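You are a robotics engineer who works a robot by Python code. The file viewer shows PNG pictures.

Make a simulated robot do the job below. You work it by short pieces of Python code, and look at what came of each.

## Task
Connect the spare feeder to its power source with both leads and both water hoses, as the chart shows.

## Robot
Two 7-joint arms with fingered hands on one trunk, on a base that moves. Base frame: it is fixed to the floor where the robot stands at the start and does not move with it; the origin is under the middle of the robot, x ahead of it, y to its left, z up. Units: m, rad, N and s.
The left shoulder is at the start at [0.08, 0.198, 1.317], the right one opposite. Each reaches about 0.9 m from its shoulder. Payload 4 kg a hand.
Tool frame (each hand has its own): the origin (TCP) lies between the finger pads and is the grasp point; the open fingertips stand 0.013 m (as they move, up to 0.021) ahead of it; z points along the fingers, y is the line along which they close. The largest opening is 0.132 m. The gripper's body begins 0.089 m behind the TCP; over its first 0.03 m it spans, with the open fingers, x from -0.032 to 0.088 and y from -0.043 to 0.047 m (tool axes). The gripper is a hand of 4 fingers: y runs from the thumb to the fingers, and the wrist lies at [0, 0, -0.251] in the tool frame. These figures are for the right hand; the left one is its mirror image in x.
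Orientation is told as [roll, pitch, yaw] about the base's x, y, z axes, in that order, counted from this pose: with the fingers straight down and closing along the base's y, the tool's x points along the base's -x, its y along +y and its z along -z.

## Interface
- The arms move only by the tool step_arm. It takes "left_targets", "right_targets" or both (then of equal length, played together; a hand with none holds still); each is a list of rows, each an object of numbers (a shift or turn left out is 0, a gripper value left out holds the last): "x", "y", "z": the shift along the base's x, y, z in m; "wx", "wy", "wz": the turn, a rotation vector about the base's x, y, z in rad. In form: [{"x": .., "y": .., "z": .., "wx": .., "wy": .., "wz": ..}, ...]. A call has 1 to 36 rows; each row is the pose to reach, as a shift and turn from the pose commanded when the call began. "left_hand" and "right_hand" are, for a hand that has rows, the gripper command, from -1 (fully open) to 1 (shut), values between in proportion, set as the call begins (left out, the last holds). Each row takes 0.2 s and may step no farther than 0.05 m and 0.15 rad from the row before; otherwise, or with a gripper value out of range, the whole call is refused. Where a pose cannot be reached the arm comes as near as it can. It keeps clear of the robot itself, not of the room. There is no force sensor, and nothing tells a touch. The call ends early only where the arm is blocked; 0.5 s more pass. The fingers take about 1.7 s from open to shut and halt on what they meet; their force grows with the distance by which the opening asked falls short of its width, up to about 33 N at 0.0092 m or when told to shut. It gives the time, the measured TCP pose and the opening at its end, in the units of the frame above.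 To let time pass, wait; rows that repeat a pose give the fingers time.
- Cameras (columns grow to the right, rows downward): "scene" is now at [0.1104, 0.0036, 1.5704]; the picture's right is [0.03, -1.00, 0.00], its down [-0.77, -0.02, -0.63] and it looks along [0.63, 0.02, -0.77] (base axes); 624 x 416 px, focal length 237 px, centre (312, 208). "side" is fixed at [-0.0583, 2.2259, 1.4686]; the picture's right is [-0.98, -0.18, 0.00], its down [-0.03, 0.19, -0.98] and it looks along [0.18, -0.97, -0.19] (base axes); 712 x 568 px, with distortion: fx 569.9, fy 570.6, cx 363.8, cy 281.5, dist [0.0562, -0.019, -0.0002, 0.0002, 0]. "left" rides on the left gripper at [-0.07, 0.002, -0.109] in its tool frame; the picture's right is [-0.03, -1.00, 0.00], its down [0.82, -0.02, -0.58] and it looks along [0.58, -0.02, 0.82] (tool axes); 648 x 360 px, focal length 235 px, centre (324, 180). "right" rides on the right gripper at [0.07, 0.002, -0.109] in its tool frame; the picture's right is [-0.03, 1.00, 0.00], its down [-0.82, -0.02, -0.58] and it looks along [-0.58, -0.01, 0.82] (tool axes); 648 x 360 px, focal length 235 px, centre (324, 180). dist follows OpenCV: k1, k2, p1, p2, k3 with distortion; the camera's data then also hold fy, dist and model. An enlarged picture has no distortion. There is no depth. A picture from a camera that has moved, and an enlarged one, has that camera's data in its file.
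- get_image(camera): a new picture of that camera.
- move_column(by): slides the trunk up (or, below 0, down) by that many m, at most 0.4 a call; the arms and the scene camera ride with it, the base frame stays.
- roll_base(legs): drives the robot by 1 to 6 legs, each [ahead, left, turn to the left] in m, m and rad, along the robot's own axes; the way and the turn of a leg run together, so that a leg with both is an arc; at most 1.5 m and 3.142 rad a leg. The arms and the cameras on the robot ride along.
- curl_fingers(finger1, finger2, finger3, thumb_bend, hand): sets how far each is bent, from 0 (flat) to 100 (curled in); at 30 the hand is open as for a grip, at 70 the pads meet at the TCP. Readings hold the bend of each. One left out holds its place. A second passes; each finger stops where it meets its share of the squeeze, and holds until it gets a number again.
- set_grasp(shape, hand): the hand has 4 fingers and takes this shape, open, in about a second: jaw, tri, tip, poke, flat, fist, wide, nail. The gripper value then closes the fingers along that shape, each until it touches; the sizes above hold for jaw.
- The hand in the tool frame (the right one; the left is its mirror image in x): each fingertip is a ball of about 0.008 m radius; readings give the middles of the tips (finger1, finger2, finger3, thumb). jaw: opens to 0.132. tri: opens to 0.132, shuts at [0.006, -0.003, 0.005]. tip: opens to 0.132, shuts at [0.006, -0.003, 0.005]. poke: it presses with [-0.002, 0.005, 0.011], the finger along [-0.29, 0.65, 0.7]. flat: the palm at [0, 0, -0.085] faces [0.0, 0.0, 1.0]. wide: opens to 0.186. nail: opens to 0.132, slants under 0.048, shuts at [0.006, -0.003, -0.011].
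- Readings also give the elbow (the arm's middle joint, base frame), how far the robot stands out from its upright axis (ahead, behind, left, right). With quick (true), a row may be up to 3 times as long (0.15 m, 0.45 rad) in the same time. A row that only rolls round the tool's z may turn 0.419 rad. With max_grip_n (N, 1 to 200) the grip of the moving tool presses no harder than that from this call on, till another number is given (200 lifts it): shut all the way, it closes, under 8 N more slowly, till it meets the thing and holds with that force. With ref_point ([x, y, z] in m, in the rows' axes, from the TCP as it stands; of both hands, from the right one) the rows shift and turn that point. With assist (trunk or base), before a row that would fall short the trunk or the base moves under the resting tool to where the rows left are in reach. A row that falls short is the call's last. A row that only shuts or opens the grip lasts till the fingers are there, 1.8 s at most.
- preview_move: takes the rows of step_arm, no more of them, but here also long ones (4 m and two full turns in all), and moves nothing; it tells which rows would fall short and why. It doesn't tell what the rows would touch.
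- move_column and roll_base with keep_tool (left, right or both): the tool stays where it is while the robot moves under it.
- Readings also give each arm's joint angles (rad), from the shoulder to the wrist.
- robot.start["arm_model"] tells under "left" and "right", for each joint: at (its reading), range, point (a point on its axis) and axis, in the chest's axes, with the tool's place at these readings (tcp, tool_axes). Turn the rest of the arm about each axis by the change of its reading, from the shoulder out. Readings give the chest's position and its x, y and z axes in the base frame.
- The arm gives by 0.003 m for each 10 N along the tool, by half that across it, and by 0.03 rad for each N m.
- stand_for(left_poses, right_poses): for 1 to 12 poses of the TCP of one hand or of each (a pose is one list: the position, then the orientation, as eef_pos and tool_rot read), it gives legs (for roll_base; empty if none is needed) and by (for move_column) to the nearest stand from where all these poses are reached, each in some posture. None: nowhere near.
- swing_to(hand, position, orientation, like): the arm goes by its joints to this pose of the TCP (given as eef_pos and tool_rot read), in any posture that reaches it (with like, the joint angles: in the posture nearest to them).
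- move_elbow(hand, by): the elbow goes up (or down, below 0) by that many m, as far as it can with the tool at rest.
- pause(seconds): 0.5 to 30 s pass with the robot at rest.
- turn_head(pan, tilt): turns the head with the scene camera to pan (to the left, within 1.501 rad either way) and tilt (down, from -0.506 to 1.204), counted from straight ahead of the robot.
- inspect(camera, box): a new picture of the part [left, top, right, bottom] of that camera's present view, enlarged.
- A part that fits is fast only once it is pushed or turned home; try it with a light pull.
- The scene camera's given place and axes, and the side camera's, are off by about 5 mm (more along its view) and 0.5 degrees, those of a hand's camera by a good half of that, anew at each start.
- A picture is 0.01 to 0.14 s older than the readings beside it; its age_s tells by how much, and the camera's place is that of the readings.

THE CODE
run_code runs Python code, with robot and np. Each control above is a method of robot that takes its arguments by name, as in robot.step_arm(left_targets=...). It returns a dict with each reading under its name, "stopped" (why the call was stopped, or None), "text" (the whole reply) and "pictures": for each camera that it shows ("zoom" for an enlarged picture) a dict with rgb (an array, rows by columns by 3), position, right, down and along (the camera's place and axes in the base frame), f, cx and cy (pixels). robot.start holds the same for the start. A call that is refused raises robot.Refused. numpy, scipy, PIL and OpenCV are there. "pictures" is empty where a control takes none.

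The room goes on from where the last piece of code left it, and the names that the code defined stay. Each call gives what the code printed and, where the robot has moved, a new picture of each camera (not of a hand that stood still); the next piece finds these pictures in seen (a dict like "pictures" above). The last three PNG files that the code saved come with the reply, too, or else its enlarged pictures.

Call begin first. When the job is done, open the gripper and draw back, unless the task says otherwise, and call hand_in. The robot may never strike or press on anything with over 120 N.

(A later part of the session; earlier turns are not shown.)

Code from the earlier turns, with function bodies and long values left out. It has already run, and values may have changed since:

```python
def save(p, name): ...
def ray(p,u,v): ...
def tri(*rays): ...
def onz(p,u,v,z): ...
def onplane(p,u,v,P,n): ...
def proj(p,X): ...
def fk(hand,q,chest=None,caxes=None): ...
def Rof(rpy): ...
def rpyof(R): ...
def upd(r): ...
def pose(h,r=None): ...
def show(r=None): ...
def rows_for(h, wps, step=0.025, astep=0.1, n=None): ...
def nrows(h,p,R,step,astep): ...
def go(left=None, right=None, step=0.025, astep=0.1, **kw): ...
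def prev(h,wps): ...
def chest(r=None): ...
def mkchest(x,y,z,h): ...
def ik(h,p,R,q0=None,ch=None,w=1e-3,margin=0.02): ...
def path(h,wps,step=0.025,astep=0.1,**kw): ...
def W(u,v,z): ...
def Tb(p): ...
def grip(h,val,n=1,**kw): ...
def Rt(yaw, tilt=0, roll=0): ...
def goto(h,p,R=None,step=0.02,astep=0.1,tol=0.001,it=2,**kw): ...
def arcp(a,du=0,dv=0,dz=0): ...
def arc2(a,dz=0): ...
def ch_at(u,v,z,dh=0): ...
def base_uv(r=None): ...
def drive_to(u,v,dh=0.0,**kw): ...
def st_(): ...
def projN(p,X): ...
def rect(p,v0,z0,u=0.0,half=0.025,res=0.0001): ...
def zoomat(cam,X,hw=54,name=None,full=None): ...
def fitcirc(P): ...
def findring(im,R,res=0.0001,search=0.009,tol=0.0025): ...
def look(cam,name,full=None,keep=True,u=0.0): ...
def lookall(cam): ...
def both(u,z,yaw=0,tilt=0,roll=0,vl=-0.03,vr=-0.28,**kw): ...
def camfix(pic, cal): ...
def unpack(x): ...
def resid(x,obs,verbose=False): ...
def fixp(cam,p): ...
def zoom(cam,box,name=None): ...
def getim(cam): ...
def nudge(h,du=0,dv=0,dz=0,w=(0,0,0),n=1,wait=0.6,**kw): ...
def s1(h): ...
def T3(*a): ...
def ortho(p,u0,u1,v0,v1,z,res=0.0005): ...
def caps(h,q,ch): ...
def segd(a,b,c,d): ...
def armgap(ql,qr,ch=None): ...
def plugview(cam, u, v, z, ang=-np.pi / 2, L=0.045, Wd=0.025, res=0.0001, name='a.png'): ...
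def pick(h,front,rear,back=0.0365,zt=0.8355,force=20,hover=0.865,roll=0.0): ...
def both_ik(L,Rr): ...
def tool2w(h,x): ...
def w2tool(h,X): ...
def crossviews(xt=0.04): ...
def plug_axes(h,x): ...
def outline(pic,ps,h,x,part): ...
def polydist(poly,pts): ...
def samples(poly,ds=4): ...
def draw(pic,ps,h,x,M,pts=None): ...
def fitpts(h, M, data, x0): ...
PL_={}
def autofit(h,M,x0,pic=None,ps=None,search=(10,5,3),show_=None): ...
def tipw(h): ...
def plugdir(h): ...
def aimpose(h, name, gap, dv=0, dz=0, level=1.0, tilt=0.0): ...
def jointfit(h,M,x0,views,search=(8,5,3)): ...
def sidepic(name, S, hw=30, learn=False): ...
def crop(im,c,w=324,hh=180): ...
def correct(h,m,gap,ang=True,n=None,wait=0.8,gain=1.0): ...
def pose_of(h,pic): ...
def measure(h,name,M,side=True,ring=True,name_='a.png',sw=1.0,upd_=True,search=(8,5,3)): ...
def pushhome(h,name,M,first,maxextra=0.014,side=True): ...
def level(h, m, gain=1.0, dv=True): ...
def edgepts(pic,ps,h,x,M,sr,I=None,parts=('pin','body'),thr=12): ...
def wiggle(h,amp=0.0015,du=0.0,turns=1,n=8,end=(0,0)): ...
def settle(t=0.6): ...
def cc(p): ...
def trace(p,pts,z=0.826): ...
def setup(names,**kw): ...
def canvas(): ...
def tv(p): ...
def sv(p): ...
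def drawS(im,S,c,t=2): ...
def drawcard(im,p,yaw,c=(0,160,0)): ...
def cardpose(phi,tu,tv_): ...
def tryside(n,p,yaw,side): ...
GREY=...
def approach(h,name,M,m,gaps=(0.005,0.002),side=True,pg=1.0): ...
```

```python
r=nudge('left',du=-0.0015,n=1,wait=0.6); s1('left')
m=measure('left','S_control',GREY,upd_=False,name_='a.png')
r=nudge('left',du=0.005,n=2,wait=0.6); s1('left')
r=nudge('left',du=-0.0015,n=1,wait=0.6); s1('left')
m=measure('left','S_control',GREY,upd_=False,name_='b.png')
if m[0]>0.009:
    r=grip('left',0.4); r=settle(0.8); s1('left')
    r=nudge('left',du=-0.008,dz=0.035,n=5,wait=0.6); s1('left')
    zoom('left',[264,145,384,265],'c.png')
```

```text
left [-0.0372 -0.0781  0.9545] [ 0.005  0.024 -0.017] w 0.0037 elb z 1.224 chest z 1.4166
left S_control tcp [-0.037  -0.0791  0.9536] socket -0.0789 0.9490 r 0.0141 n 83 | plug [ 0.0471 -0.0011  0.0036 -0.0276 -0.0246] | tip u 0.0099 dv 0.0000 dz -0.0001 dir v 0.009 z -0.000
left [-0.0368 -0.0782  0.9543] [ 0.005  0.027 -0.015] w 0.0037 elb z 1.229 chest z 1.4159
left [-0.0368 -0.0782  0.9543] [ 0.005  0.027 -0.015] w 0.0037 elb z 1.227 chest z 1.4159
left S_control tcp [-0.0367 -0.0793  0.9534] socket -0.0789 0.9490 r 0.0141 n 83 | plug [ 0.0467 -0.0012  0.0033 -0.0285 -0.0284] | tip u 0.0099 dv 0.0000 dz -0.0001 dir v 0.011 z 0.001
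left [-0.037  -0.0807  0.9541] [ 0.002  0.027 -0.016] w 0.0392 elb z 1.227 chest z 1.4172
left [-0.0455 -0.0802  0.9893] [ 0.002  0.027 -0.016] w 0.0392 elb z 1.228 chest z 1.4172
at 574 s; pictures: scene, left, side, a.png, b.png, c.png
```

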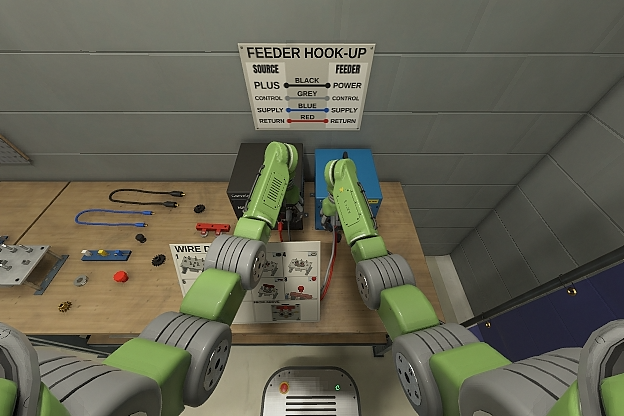

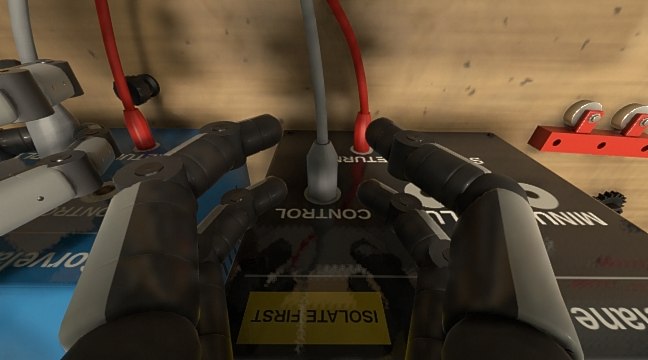

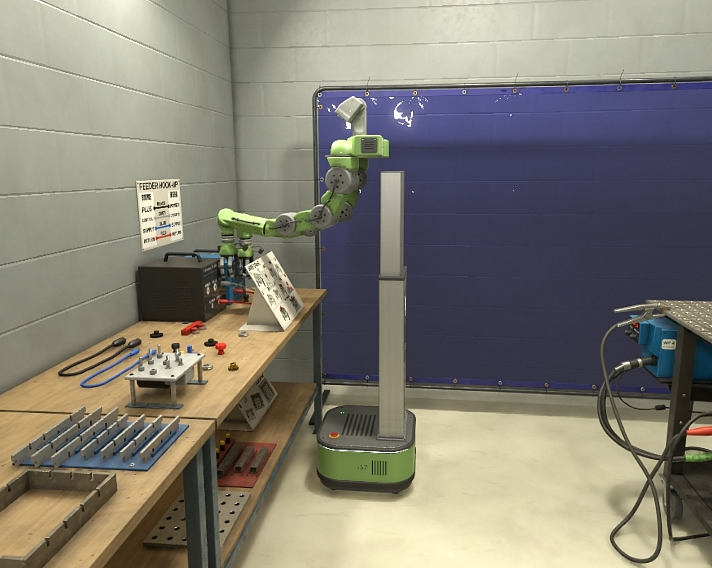

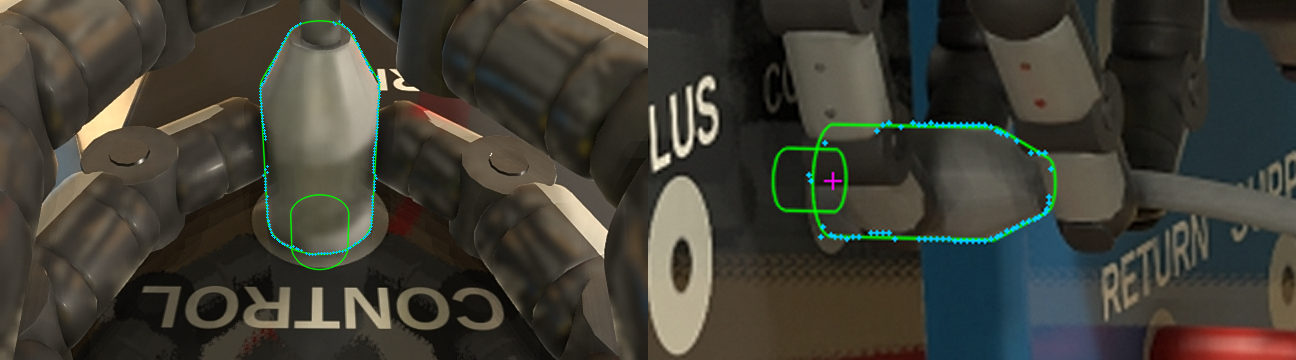

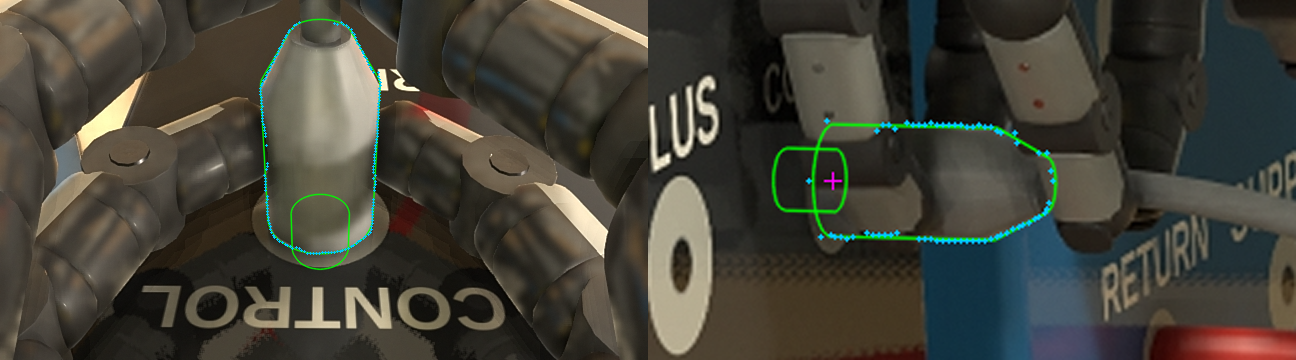

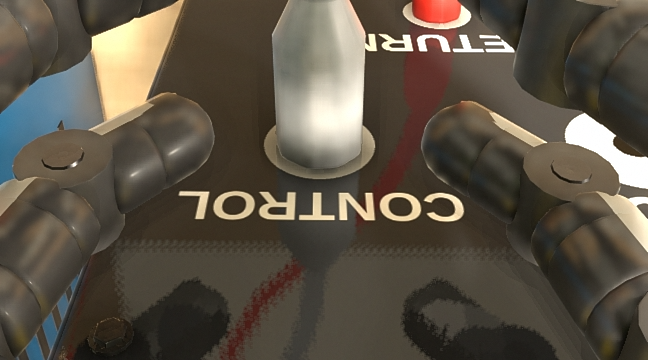

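```python
r=go(left=(W(-0.06,-0.03,1.07),Rt(np.pi)),step=0.015); r=settle(0.6); st_()
PL_['right']=np.array([-0.048,0,0.002,0,-0.04])
m=measure('right','F_control',GREY); print(m)
```

```text
left off by [0.0008 0.0026 0.0017] 0.008
left uvz [-0.0589 -0.0278  1.0718] rotvec(u,v,z) [-0.005  0.    -0.003] w 0.0392 q [-0.122, 0.328, 0.988, 0.595, 2.19, 2.461, 0.733] elbow [-0.361  0.008  1.257]
right uvz [-0.063  -0.2454  0.9558] rotvec(u,v,z) [ 0.002 -0.002  0.006] w 0.0046 q [-0.216, 0.391, 0.546, 0.787, 2.407, 2.129, 1.052] elbow [-0.366 -0.314  1.198]
base [-0.6639 -0.1619  0.002 ] chest z 1.4226 t 576.2
side ring (81, np.float64(-0.24260987753198593), np.float64(0.9570894541771834))
right F_control tcp [-0.0627 -0.2461  0.955 ] socket -0.2464 0.9483 r 0.0143 n 86 | plug [-0.0474 -0.0006  0.0024  0.0028  0.0038] | tip u -0.0153 dv -0.0001 dz 0.0045 dir v 0.006 z 0.001
(np.float64(-0.015343954879948435), np.float64(-0.00013790247158301794), np.float64(0.004513021014298069), np.float64(0.006407593696891922), np.float64(0.0006228706591320126))
at 576 s; pictures: scene, left, side, a.png
```

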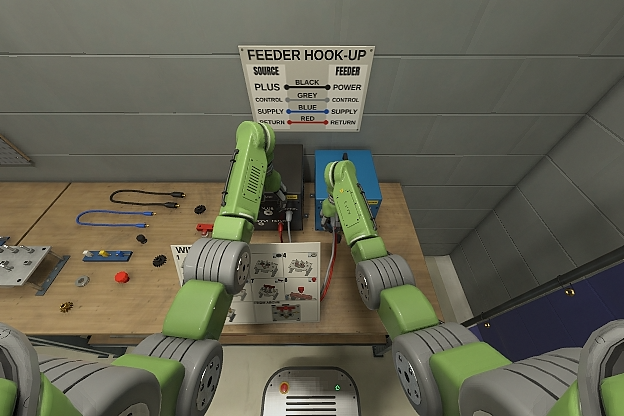

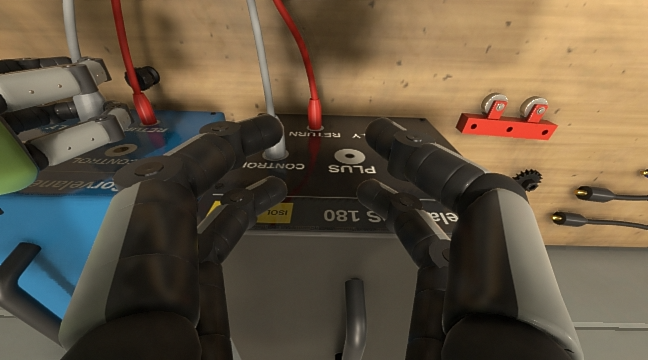

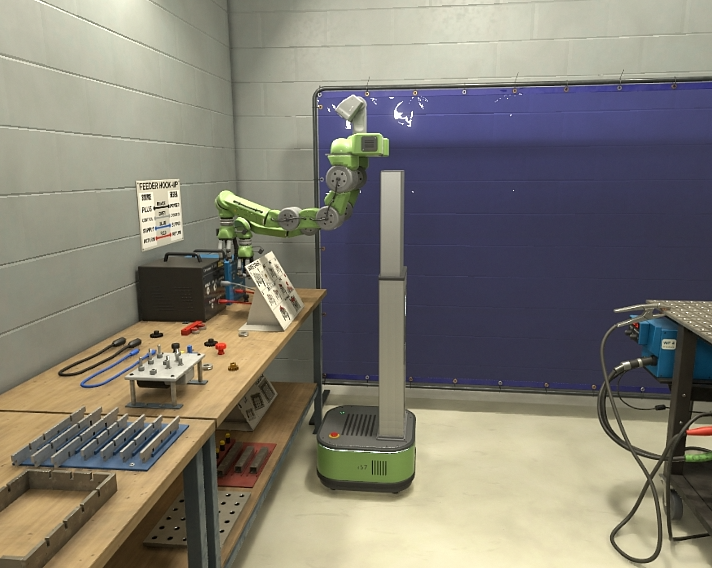

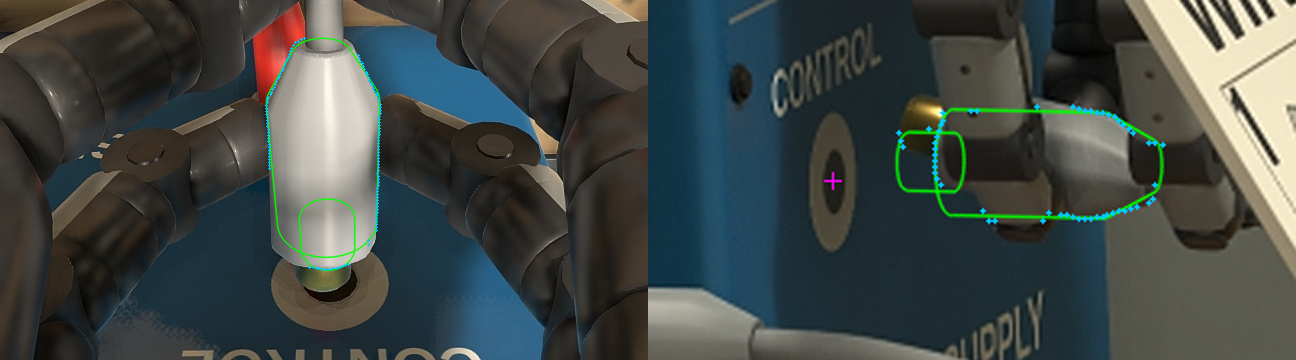

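```python
PL_['right']=np.array([-0.047,-0.0006,-0.0055,0.0,-0.2])
m=measure('right','F_control',GREY); print(m)
```

```text
right F_control tcp [-0.0627 -0.2461  0.955 ] socket -0.2464 0.9483 r 0.0143 n 86 | plug [-0.0465 -0.0017 -0.0055 -0.0271 -0.2031] | tip u -0.0162 dv -0.0012 dz 0.0125 dir v -0.023 z 0.203
(np.float64(-0.01623350132966584), np.float64(-0.0012232210540325805), np.float64(0.012455799959965264), np.float64(-0.02334298376433494), np.float64(0.20331763673289915))
at 576 s; pictures: a.png
```

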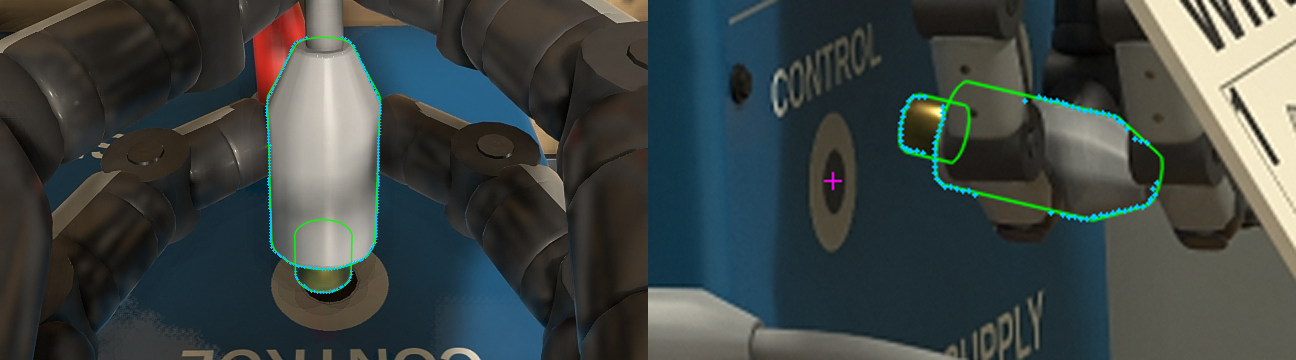

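```python
m2=list(m); m2[4]=0.15
r=correct('right',m2,0.008,n=8); print(r.get('stopped')); s1('right')
m=measure('right','F_control',GREY); print(m)
zoomat('side',W(-0.03,-0.245,1.01),hw=40,name='b.png')
```

```text
None
right [-0.0547 -0.2441  0.9486] [-0.002  0.147  0.028] w 0.0046 elb z 1.238 chest z 1.4232
right F_control tcp [-0.0536 -0.245   0.9476] socket -0.2461 0.9482 r 0.0143 n 95 | plug [-0.0465 -0.0017 -0.0055 -0.0257 -0.2044] | tip u -0.0067 dv 0.0006 dz -0.0019 dir v -0.001 z 0.056
(np.float64(-0.006707058161416196), np.float64(0.0005555097865692082), np.float64(-0.00190267823276824), np.float64(-0.001422742309401491), np.float64(0.056025518844480385))
at 579 s; pictures: scene, right, side, a.png, b.png
```

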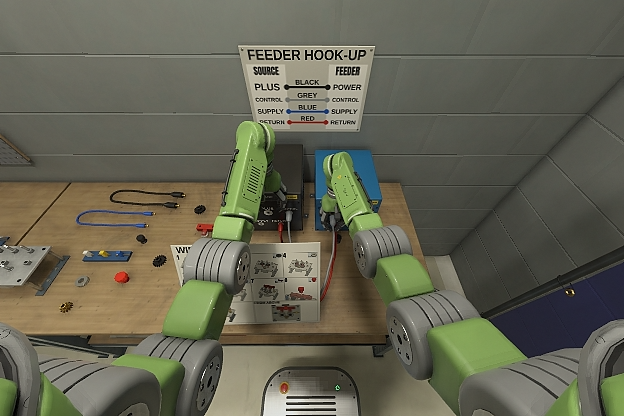

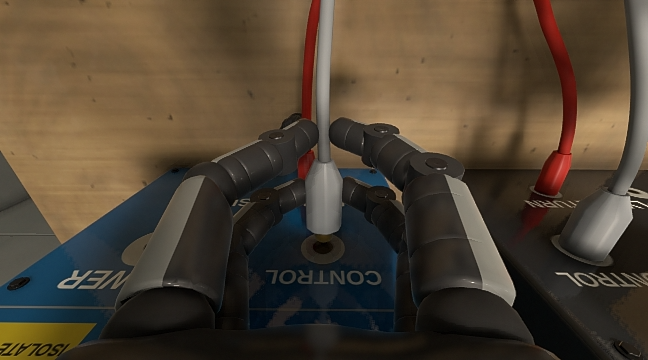

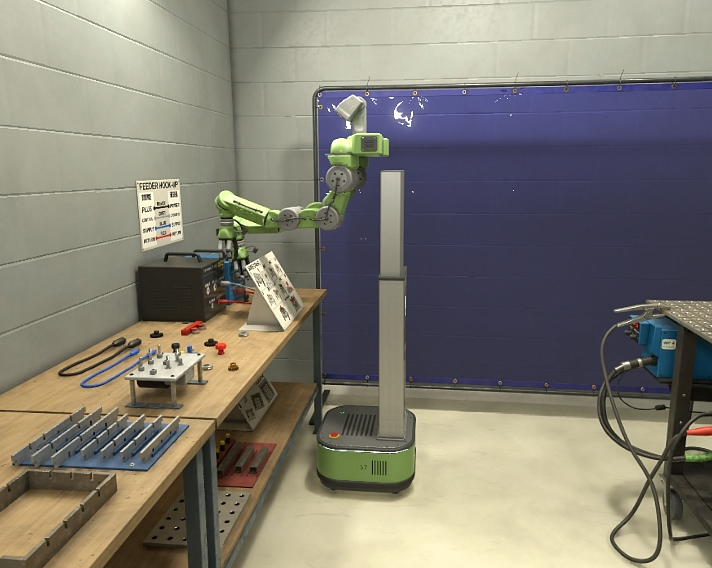

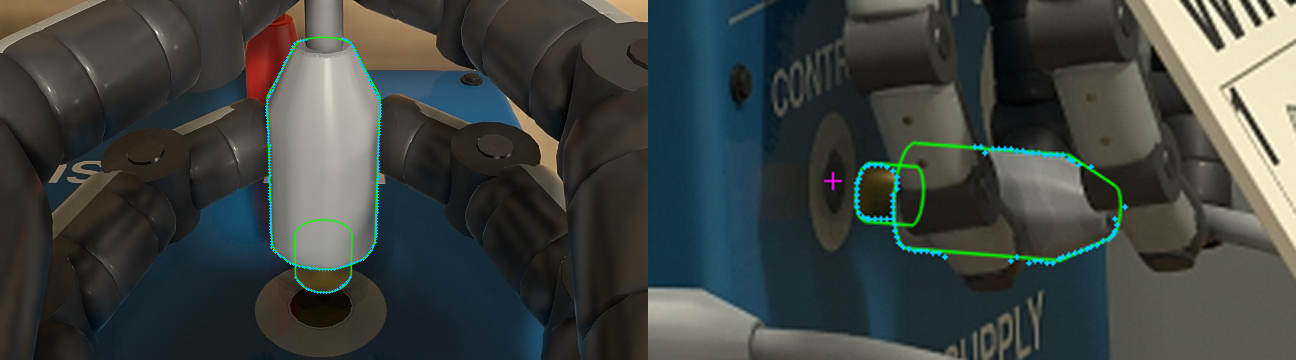

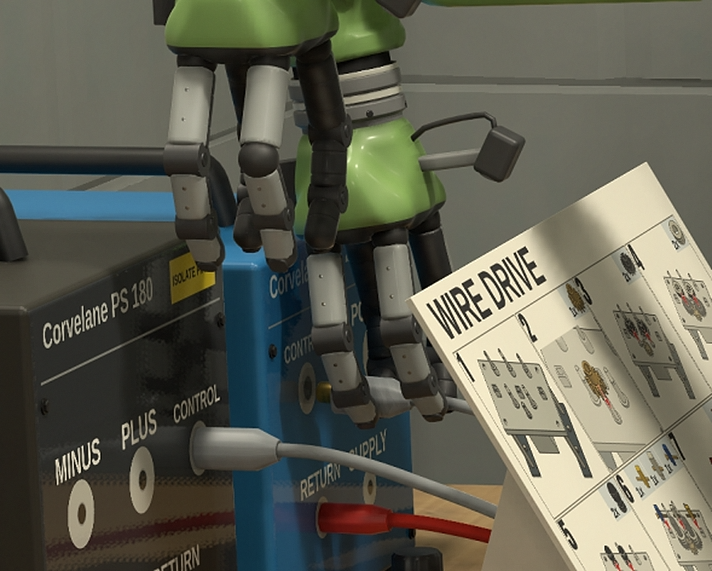

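```python
r=correct('right',m,0.002,ang=False); m=measure('right','F_control',GREY)
for i in range(3):
    if abs(m[1])<0.0006 and abs(m[2])<0.0006: break
    r=nudge('right',0,-m[1]*0.8,-m[2]*0.8,wait=0.8); m=measure('right','F_control',GREY)
r=nudge('right',du=0.006,n=3,wait=0.6); s1('right')
m=measure('right','F_control',GREY,name_='b.png')
```

```text
right F_control tcp [-0.0489 -0.2464  0.9486] socket -0.2462 0.9475 r 0.0143 n 90 | plug [-0.0465 -0.0017 -0.0056 -0.0254 -0.2075] | tip u -0.0021 dv -0.0007 dz 0.0000 dir v 0.001 z 0.060
right F_control tcp [-0.049  -0.2464  0.9486] socket -0.2462 0.9474 r 0.0143 n 90 | plug [-0.0464 -0.0017 -0.0056 -0.0255 -0.2084] | tip u -0.0022 dv -0.0007 dz 0.0001 dir v 0.000 z 0.061
right F_control tcp [-0.049  -0.246   0.9484] socket -0.2462 0.9475 r 0.0143 n 91 | plug [-0.0465 -0.0017 -0.0056 -0.0256 -0.207 ] | tip u -0.0022 dv -0.0003 dz -0.0003 dir v 0.000 z 0.059
right [-0.0453 -0.2453  0.9489] [-0.002  0.148  0.027] w 0.0046 elb z 1.248 chest z 1.4232
right F_control tcp [-0.0449 -0.2448  0.9482] socket -0.2459 0.9465 r 0.0144 n 86 | plug [-0.0466 -0.0022 -0.0062 -0.0359 -0.251 ] | tip u 0.0021 dv 0.0001 dz 0.0010 dir v -0.013 z 0.098
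at 584 s; pictures: scene, right, side, a.png, b.png
```

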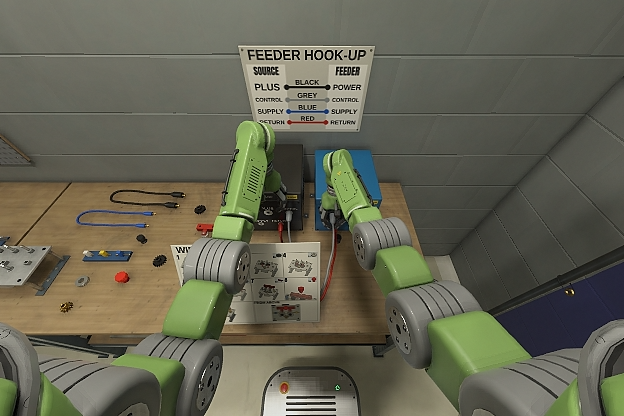

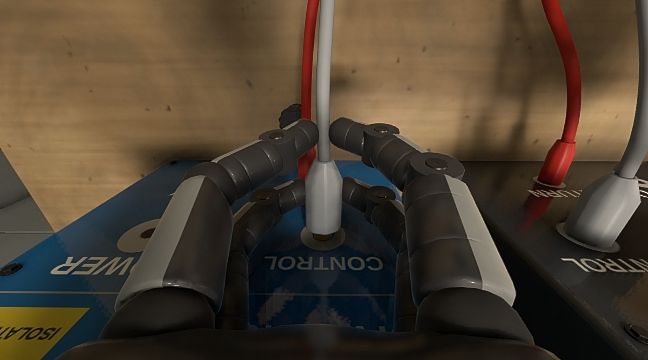

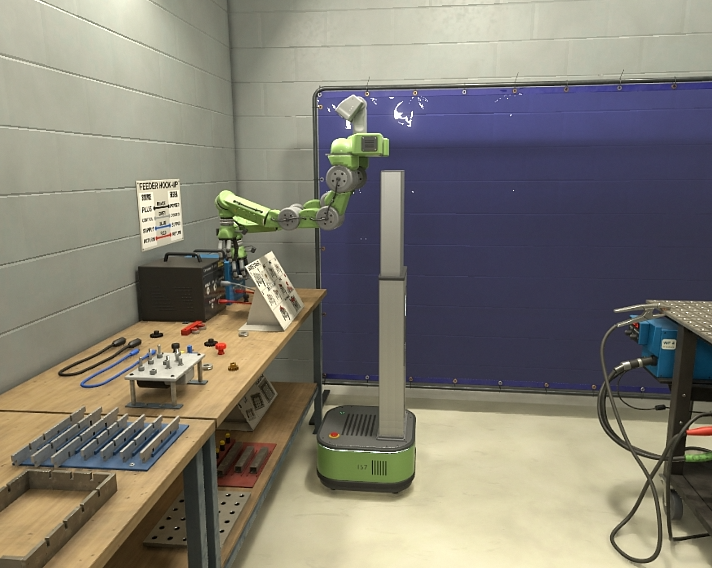

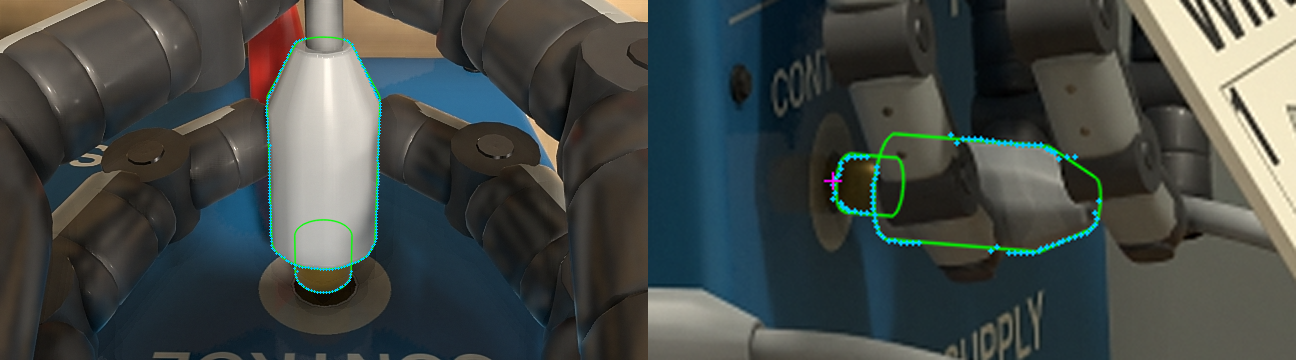

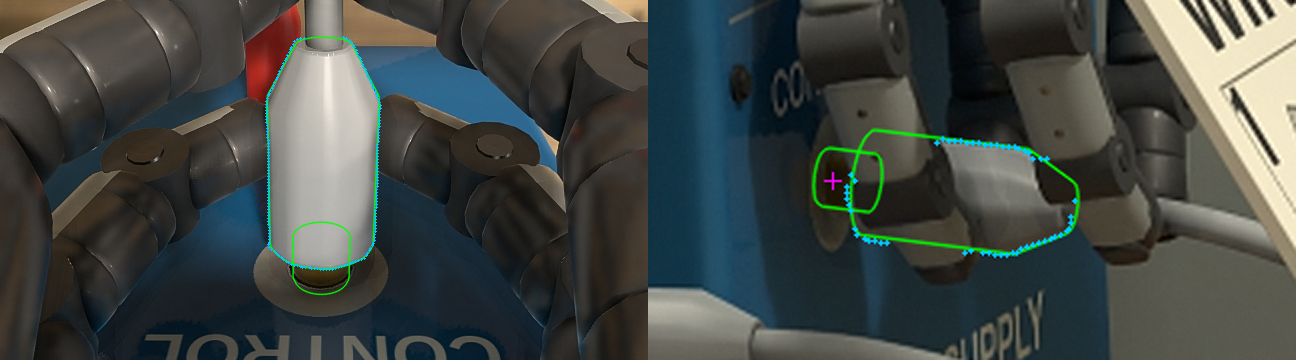

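```python
r=nudge('right',du=0.002,dz=0.0015,n=2,wait=0.6); s1('right')
m=measure('right','F_control',GREY,name_='a.png')
r=nudge('right',du=0.002,dz=0.0005,n=1,wait=0.6); s1('right')
m=measure('right','F_control',GREY,name_='b.png')
zoomat('side',W(-0.03,-0.245,1.01),hw=30,name='c.png');
```

```text
right [-0.0439 -0.2455  0.9499] [-0.002  0.152  0.026] w 0.0046 elb z 1.252 chest z 1.4232
right F_control tcp [-0.0429 -0.2443  0.9495] socket -0.2454 0.9479 r 0.0143 n 85 | plug [-0.0463 -0.0021 -0.0059 -0.0355 -0.2277] | tip u 0.0038 dv 0.0001 dz 0.0005 dir v -0.013 z 0.074
right [-0.0425 -0.2448  0.9513] [0.    0.154 0.021] w 0.0046 elb z 1.258 chest z 1.4231
right F_control tcp [-0.0424 -0.2441  0.9501] socket -0.2452 0.9474 r 0.0144 n 84 | plug [-0.0464 -0.0021 -0.0058 -0.0359 -0.2433] | tip u 0.0044 dv 0.0001 dz 0.0013 dir v -0.011 z 0.085
at 587 s; pictures: scene, side, a.png, b.png, c.png
```

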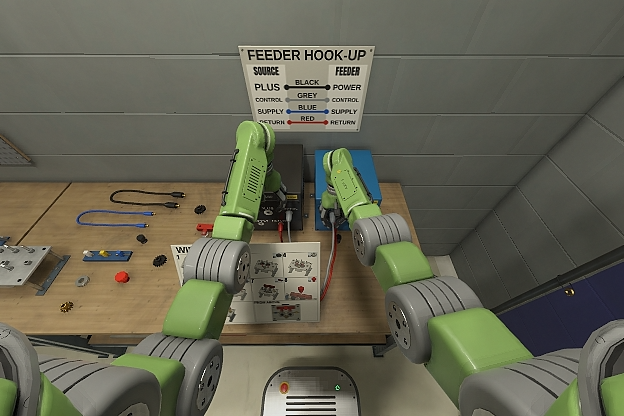

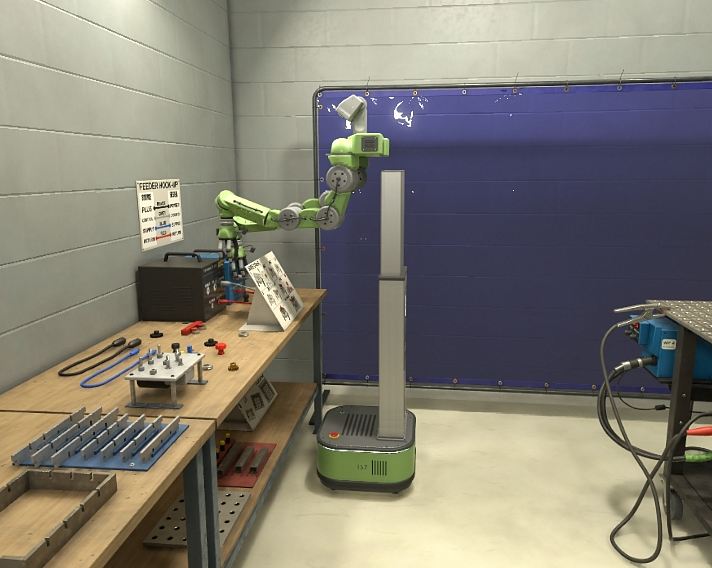

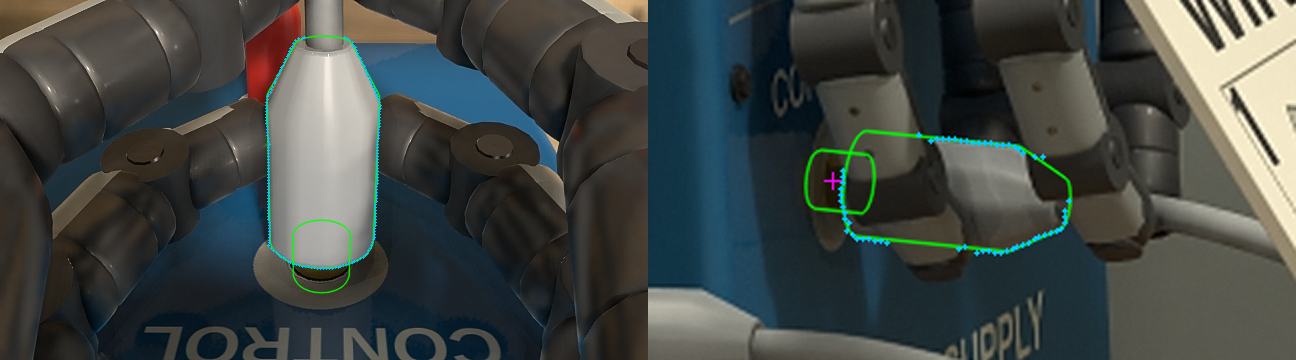

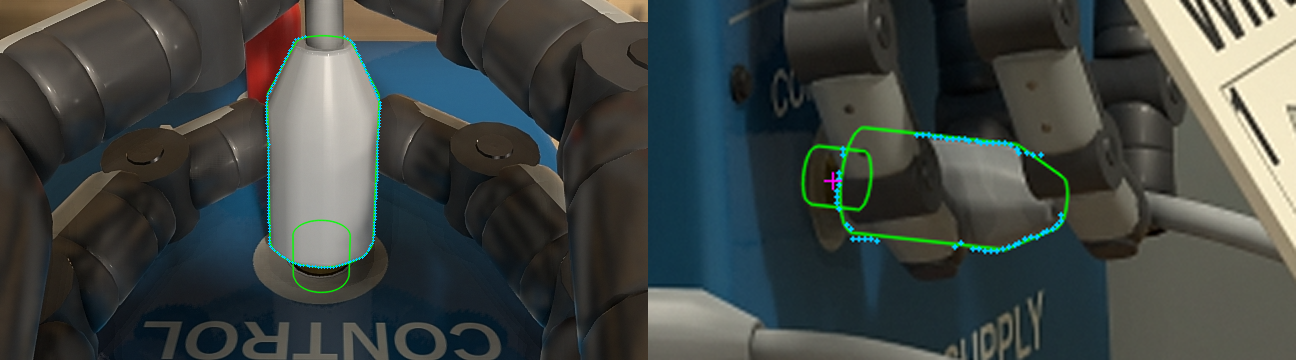

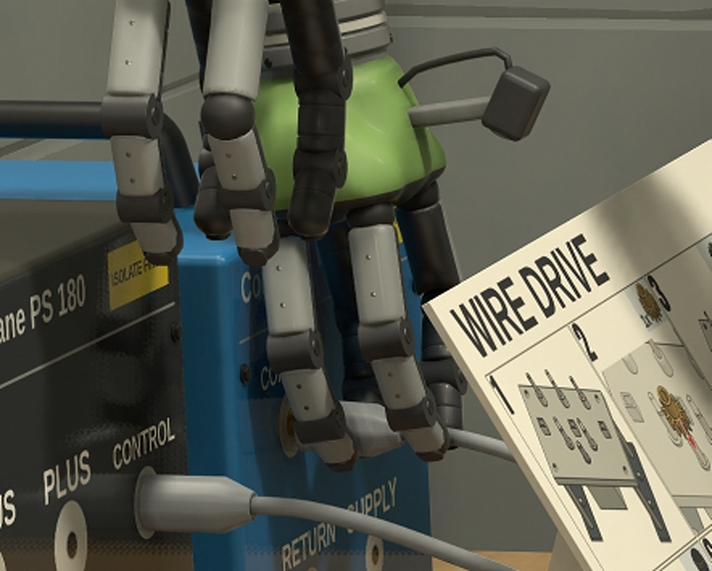

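```python
for i in range(2):
    ref=pose('right')[1]@np.array([-0.018,0,0.0005])
    r=nudge('right',du=0.0,dz=0.001,w=(0,-0.05,0),n=3,wait=0.6,ref_point=[float(t) for t in ref]); s1('right')
    x=PL_['right'].copy(); x[4]+=0.05; x[2]+=0.0014; PL_['right']=x
    m=measure('right','F_control',GREY,name_='ab'[i]+'.png')
```

```text
right [-0.0429 -0.2442  0.9494] [-0.001  0.111  0.024] w 0.0047 elb z 1.242 chest z 1.4236
right F_control tcp [-0.0421 -0.2447  0.9492] socket -0.2457 0.9475 r 0.0144 n 83 | plug [-0.0468 -0.002  -0.0044 -0.0339 -0.1993] | tip u 0.0049 dv 0.0001 dz 0.0009 dir v -0.011 z 0.085
right [-0.0424 -0.245   0.9485] [-0.001  0.064  0.027] w 0.0045 elb z 1.226 chest z 1.4222
right F_control tcp [-0.0411 -0.2456  0.9483] socket -0.2456 0.9485 r 0.0142 n 83 | plug [-0.0464 -0.0011 -0.0033 -0.0214 -0.1467] | tip u 0.0054 dv 0.0001 dz 0.0002 dir v 0.003 z 0.083
at 590 s; pictures: scene, right, side, a.png, b.png
```

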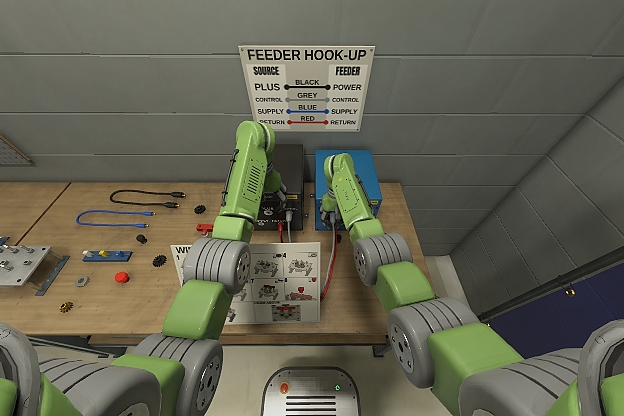

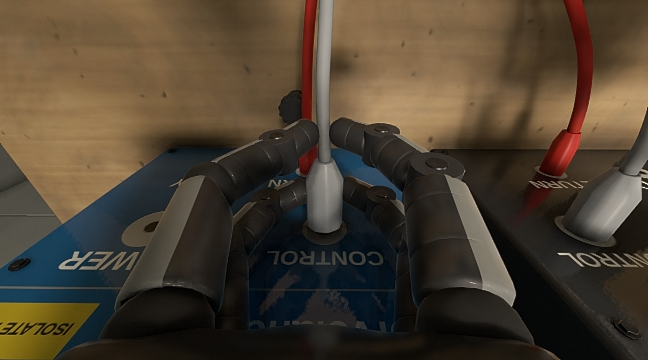

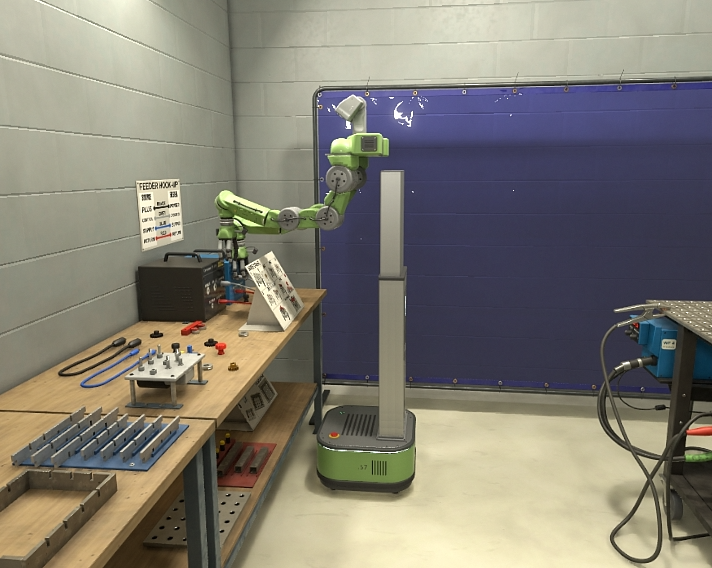

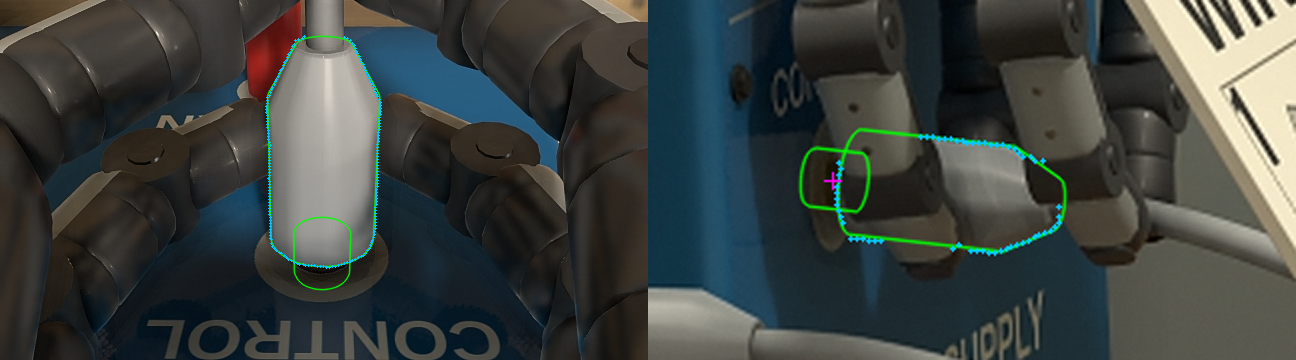

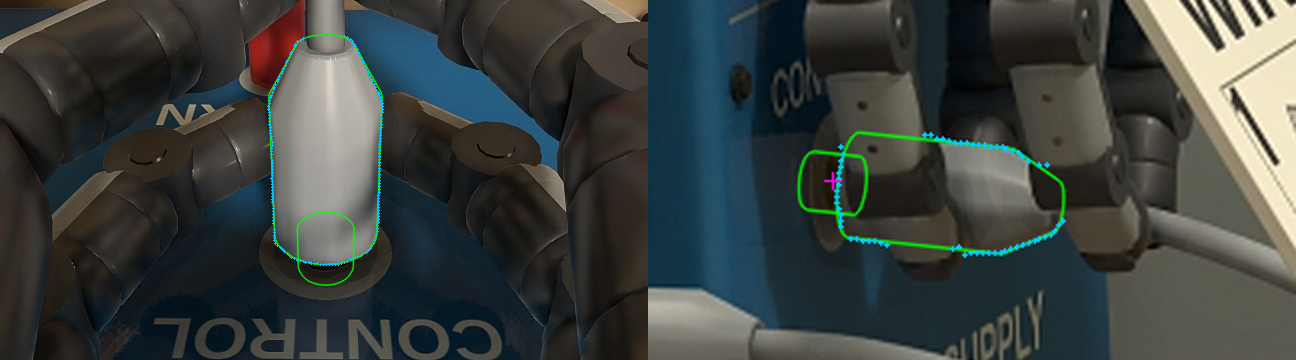

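```python
r=nudge('right',dz=0.0025,n=2,wait=0.6); s1('right')
x=PL_['right'].copy(); x[4]+=0.05; x[2]+=0.0014; PL_['right']=x
m=measure('right','F_control',GREY,name_='a.png')
r=nudge('right',du=0.002,dz=0.0005,n=1,wait=0.6); s1('right')
m=measure('right','F_control',GREY,name_='b.png')
```

```text
right [-0.0435 -0.2451  0.9505] [-0.002  0.066  0.027] w 0.0043 elb z 1.227 chest z 1.4227
right F_control tcp [-0.0427 -0.2456  0.9489] socket -0.2455 0.9464 r 0.0144 n 83 | plug [-0.0476 -0.0011 -0.0018 -0.0194 -0.1546] | tip u 0.0049 dv 0.0001 dz 0.0012 dir v 0.007 z 0.087
right [-0.0434 -0.2451  0.9508] [-0.003  0.069  0.027] w 0.0043 elb z 1.227 chest z 1.4227
right F_control tcp [-0.0426 -0.2456  0.9492] socket -0.2455 0.9464 r 0.0144 n 83 | plug [-0.0475 -0.0011 -0.0017 -0.0194 -0.1514] | tip u 0.0049 dv 0.0001 dz 0.0013 dir v 0.006 z 0.082
at 592 s; pictures: scene, side, a.png, b.png
```

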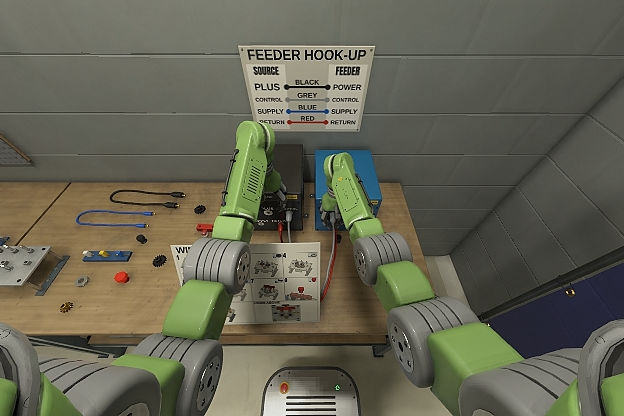

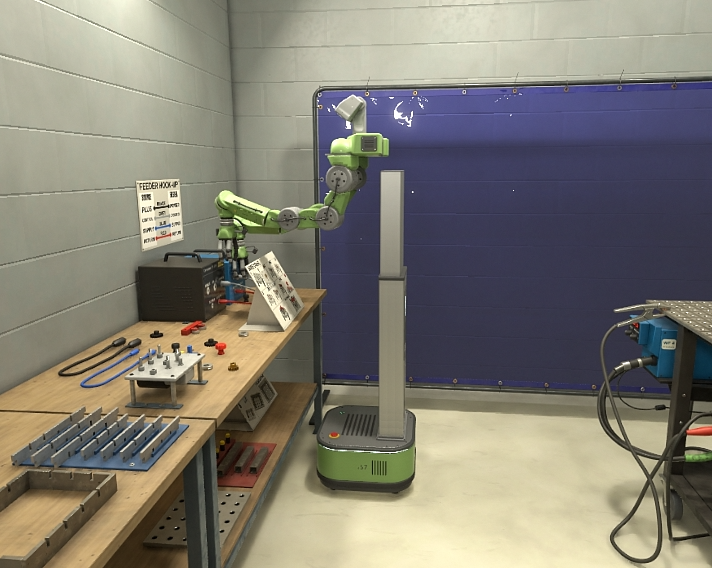

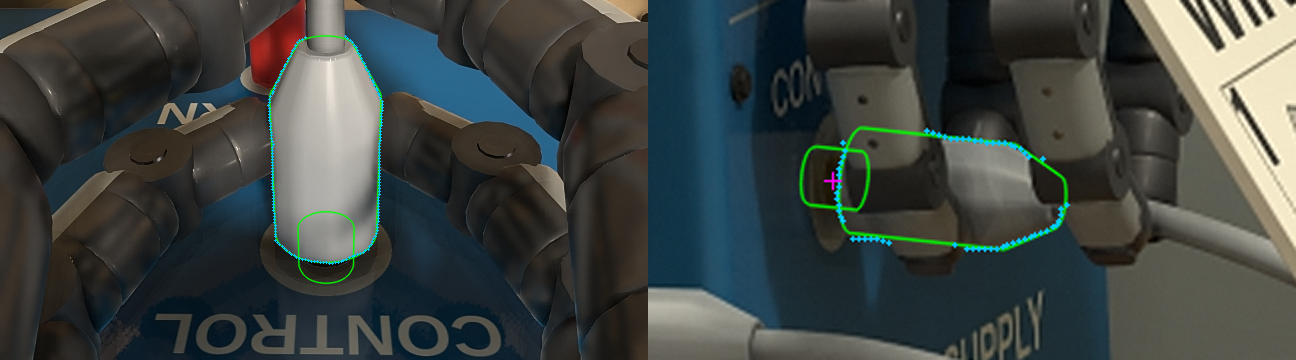

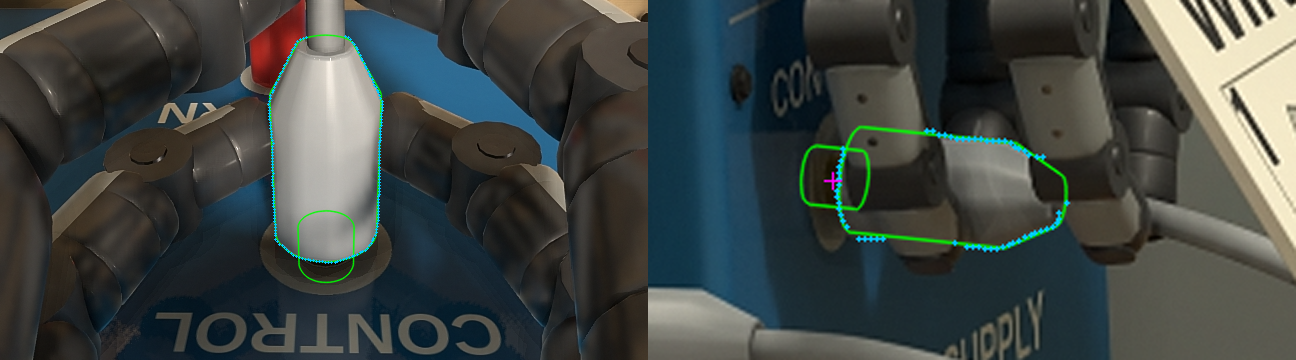

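```python
r=nudge('right',dz=0.0015,n=1,wait=0.5)
r=wiggle('right',0.001,du=0.001); s1('right')
x=PL_['right'].copy(); x[4]+=0.04; x[2]+=0.001; PL_['right']=x
m=measure('right','F_control',GREY,name_='a.png')
r=nudge('right',du=0.002,n=1,wait=0.6); s1('right')
m=measure('right','F_control',GREY,name_='b.png')
```

```text
right [-0.0422 -0.2446  0.9508] [-0.001  0.071  0.026] w 0.0042 elb z 1.228 chest z 1.4224
right F_control tcp [-0.0402 -0.2454  0.9485] socket -0.2458 0.9479 r 0.0141 n 83 | plug [-0.0459 -0.0014 -0.0022 -0.0265 -0.1108] | tip u 0.0058 dv 0.0001 dz -0.0003 dir v -0.003 z 0.043
right [-0.042  -0.2446  0.9506] [-0.001  0.071  0.026] w 0.0042 elb z 1.228 chest z 1.4225
right F_control tcp [-0.04   -0.2453  0.9483] socket -0.2458 0.9478 r 0.0141 n 83 | plug [-0.0458 -0.0014 -0.0024 -0.0276 -0.1131] | tip u 0.0059 dv 0.0001 dz -0.0003 dir v -0.004 z 0.045
at 597 s; pictures: scene, side, a.png, b.png
```

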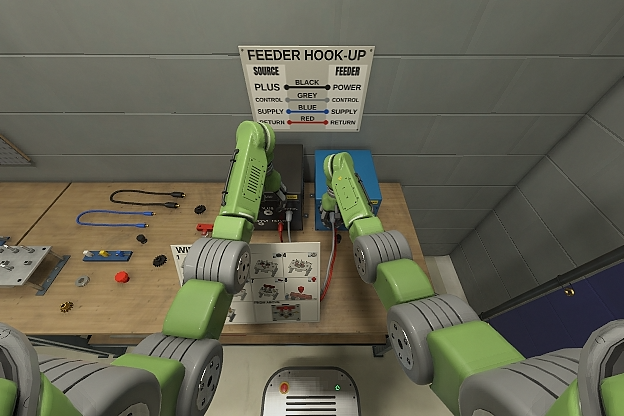

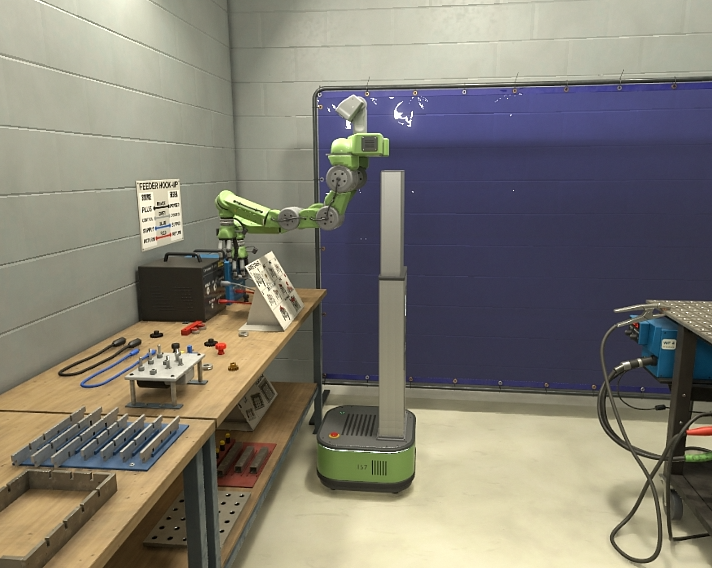

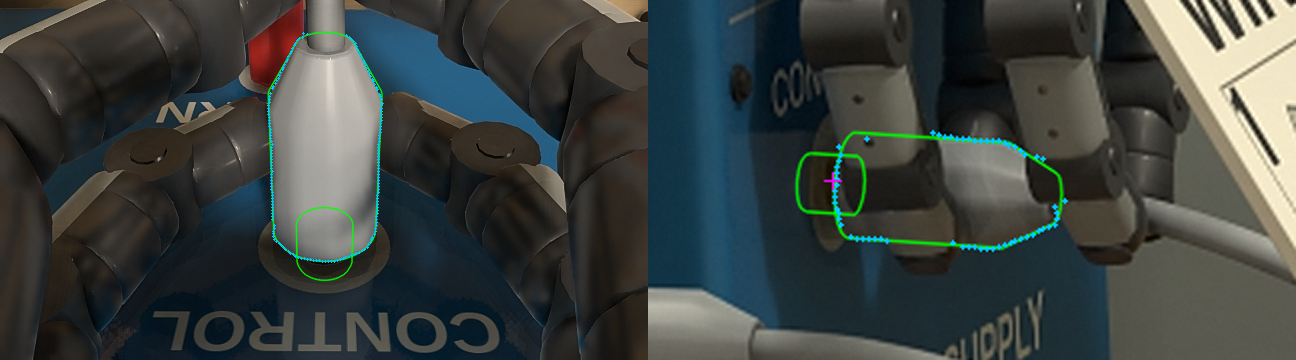

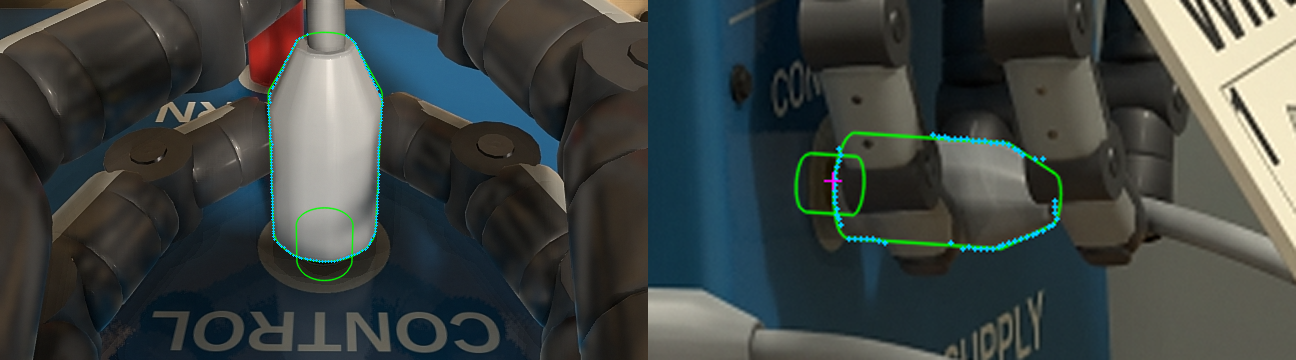

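```python
r=nudge('right',du=-0.005,n=3,wait=0.6); s1('right')
m=measure('right','F_control',GREY,name_='a.png')
r=wiggle('right',0.0015,du=0.001); s1('right')
m=measure('right','F_control',GREY,name_='b.png')
print(r['right_fingertips'])
```

```text
right [-0.0414 -0.2453  0.9505] [-0.002  0.064  0.024] w 0.0043 elb z 1.226 chest z 1.4225
right F_control tcp [-0.0411 -0.2452  0.9512] socket -0.2456 0.9491 r 0.0142 n 83 | plug [-0.0469 -0.0014 -0.0008 -0.0267 -0.0881] | tip u 0.0058 dv 0.0001 dz 0.0000 dir v -0.004 z 0.025
right [-0.0423 -0.2459  0.952 ] [0.    0.066 0.024] w 0.0042 elb z 1.225 chest z 1.423
right F_control tcp [-0.0411 -0.2447  0.9514] socket -0.2453 0.9481 r 0.0143 n 83 | plug [-0.047  -0.0016  0.     -0.0311 -0.0799] | tip u 0.0058 dv 0.0001 dz 0.0002 dir v -0.007 z 0.014
[[0.0179, 0.0124, 0.0065], [-0.0184, 0.0145, 0.0051], [-0.0179, -0.0142, 0.0049], [0.0178, -0.008, 0.0054]]
at 601 s; pictures: scene, side, a.png, b.png
```

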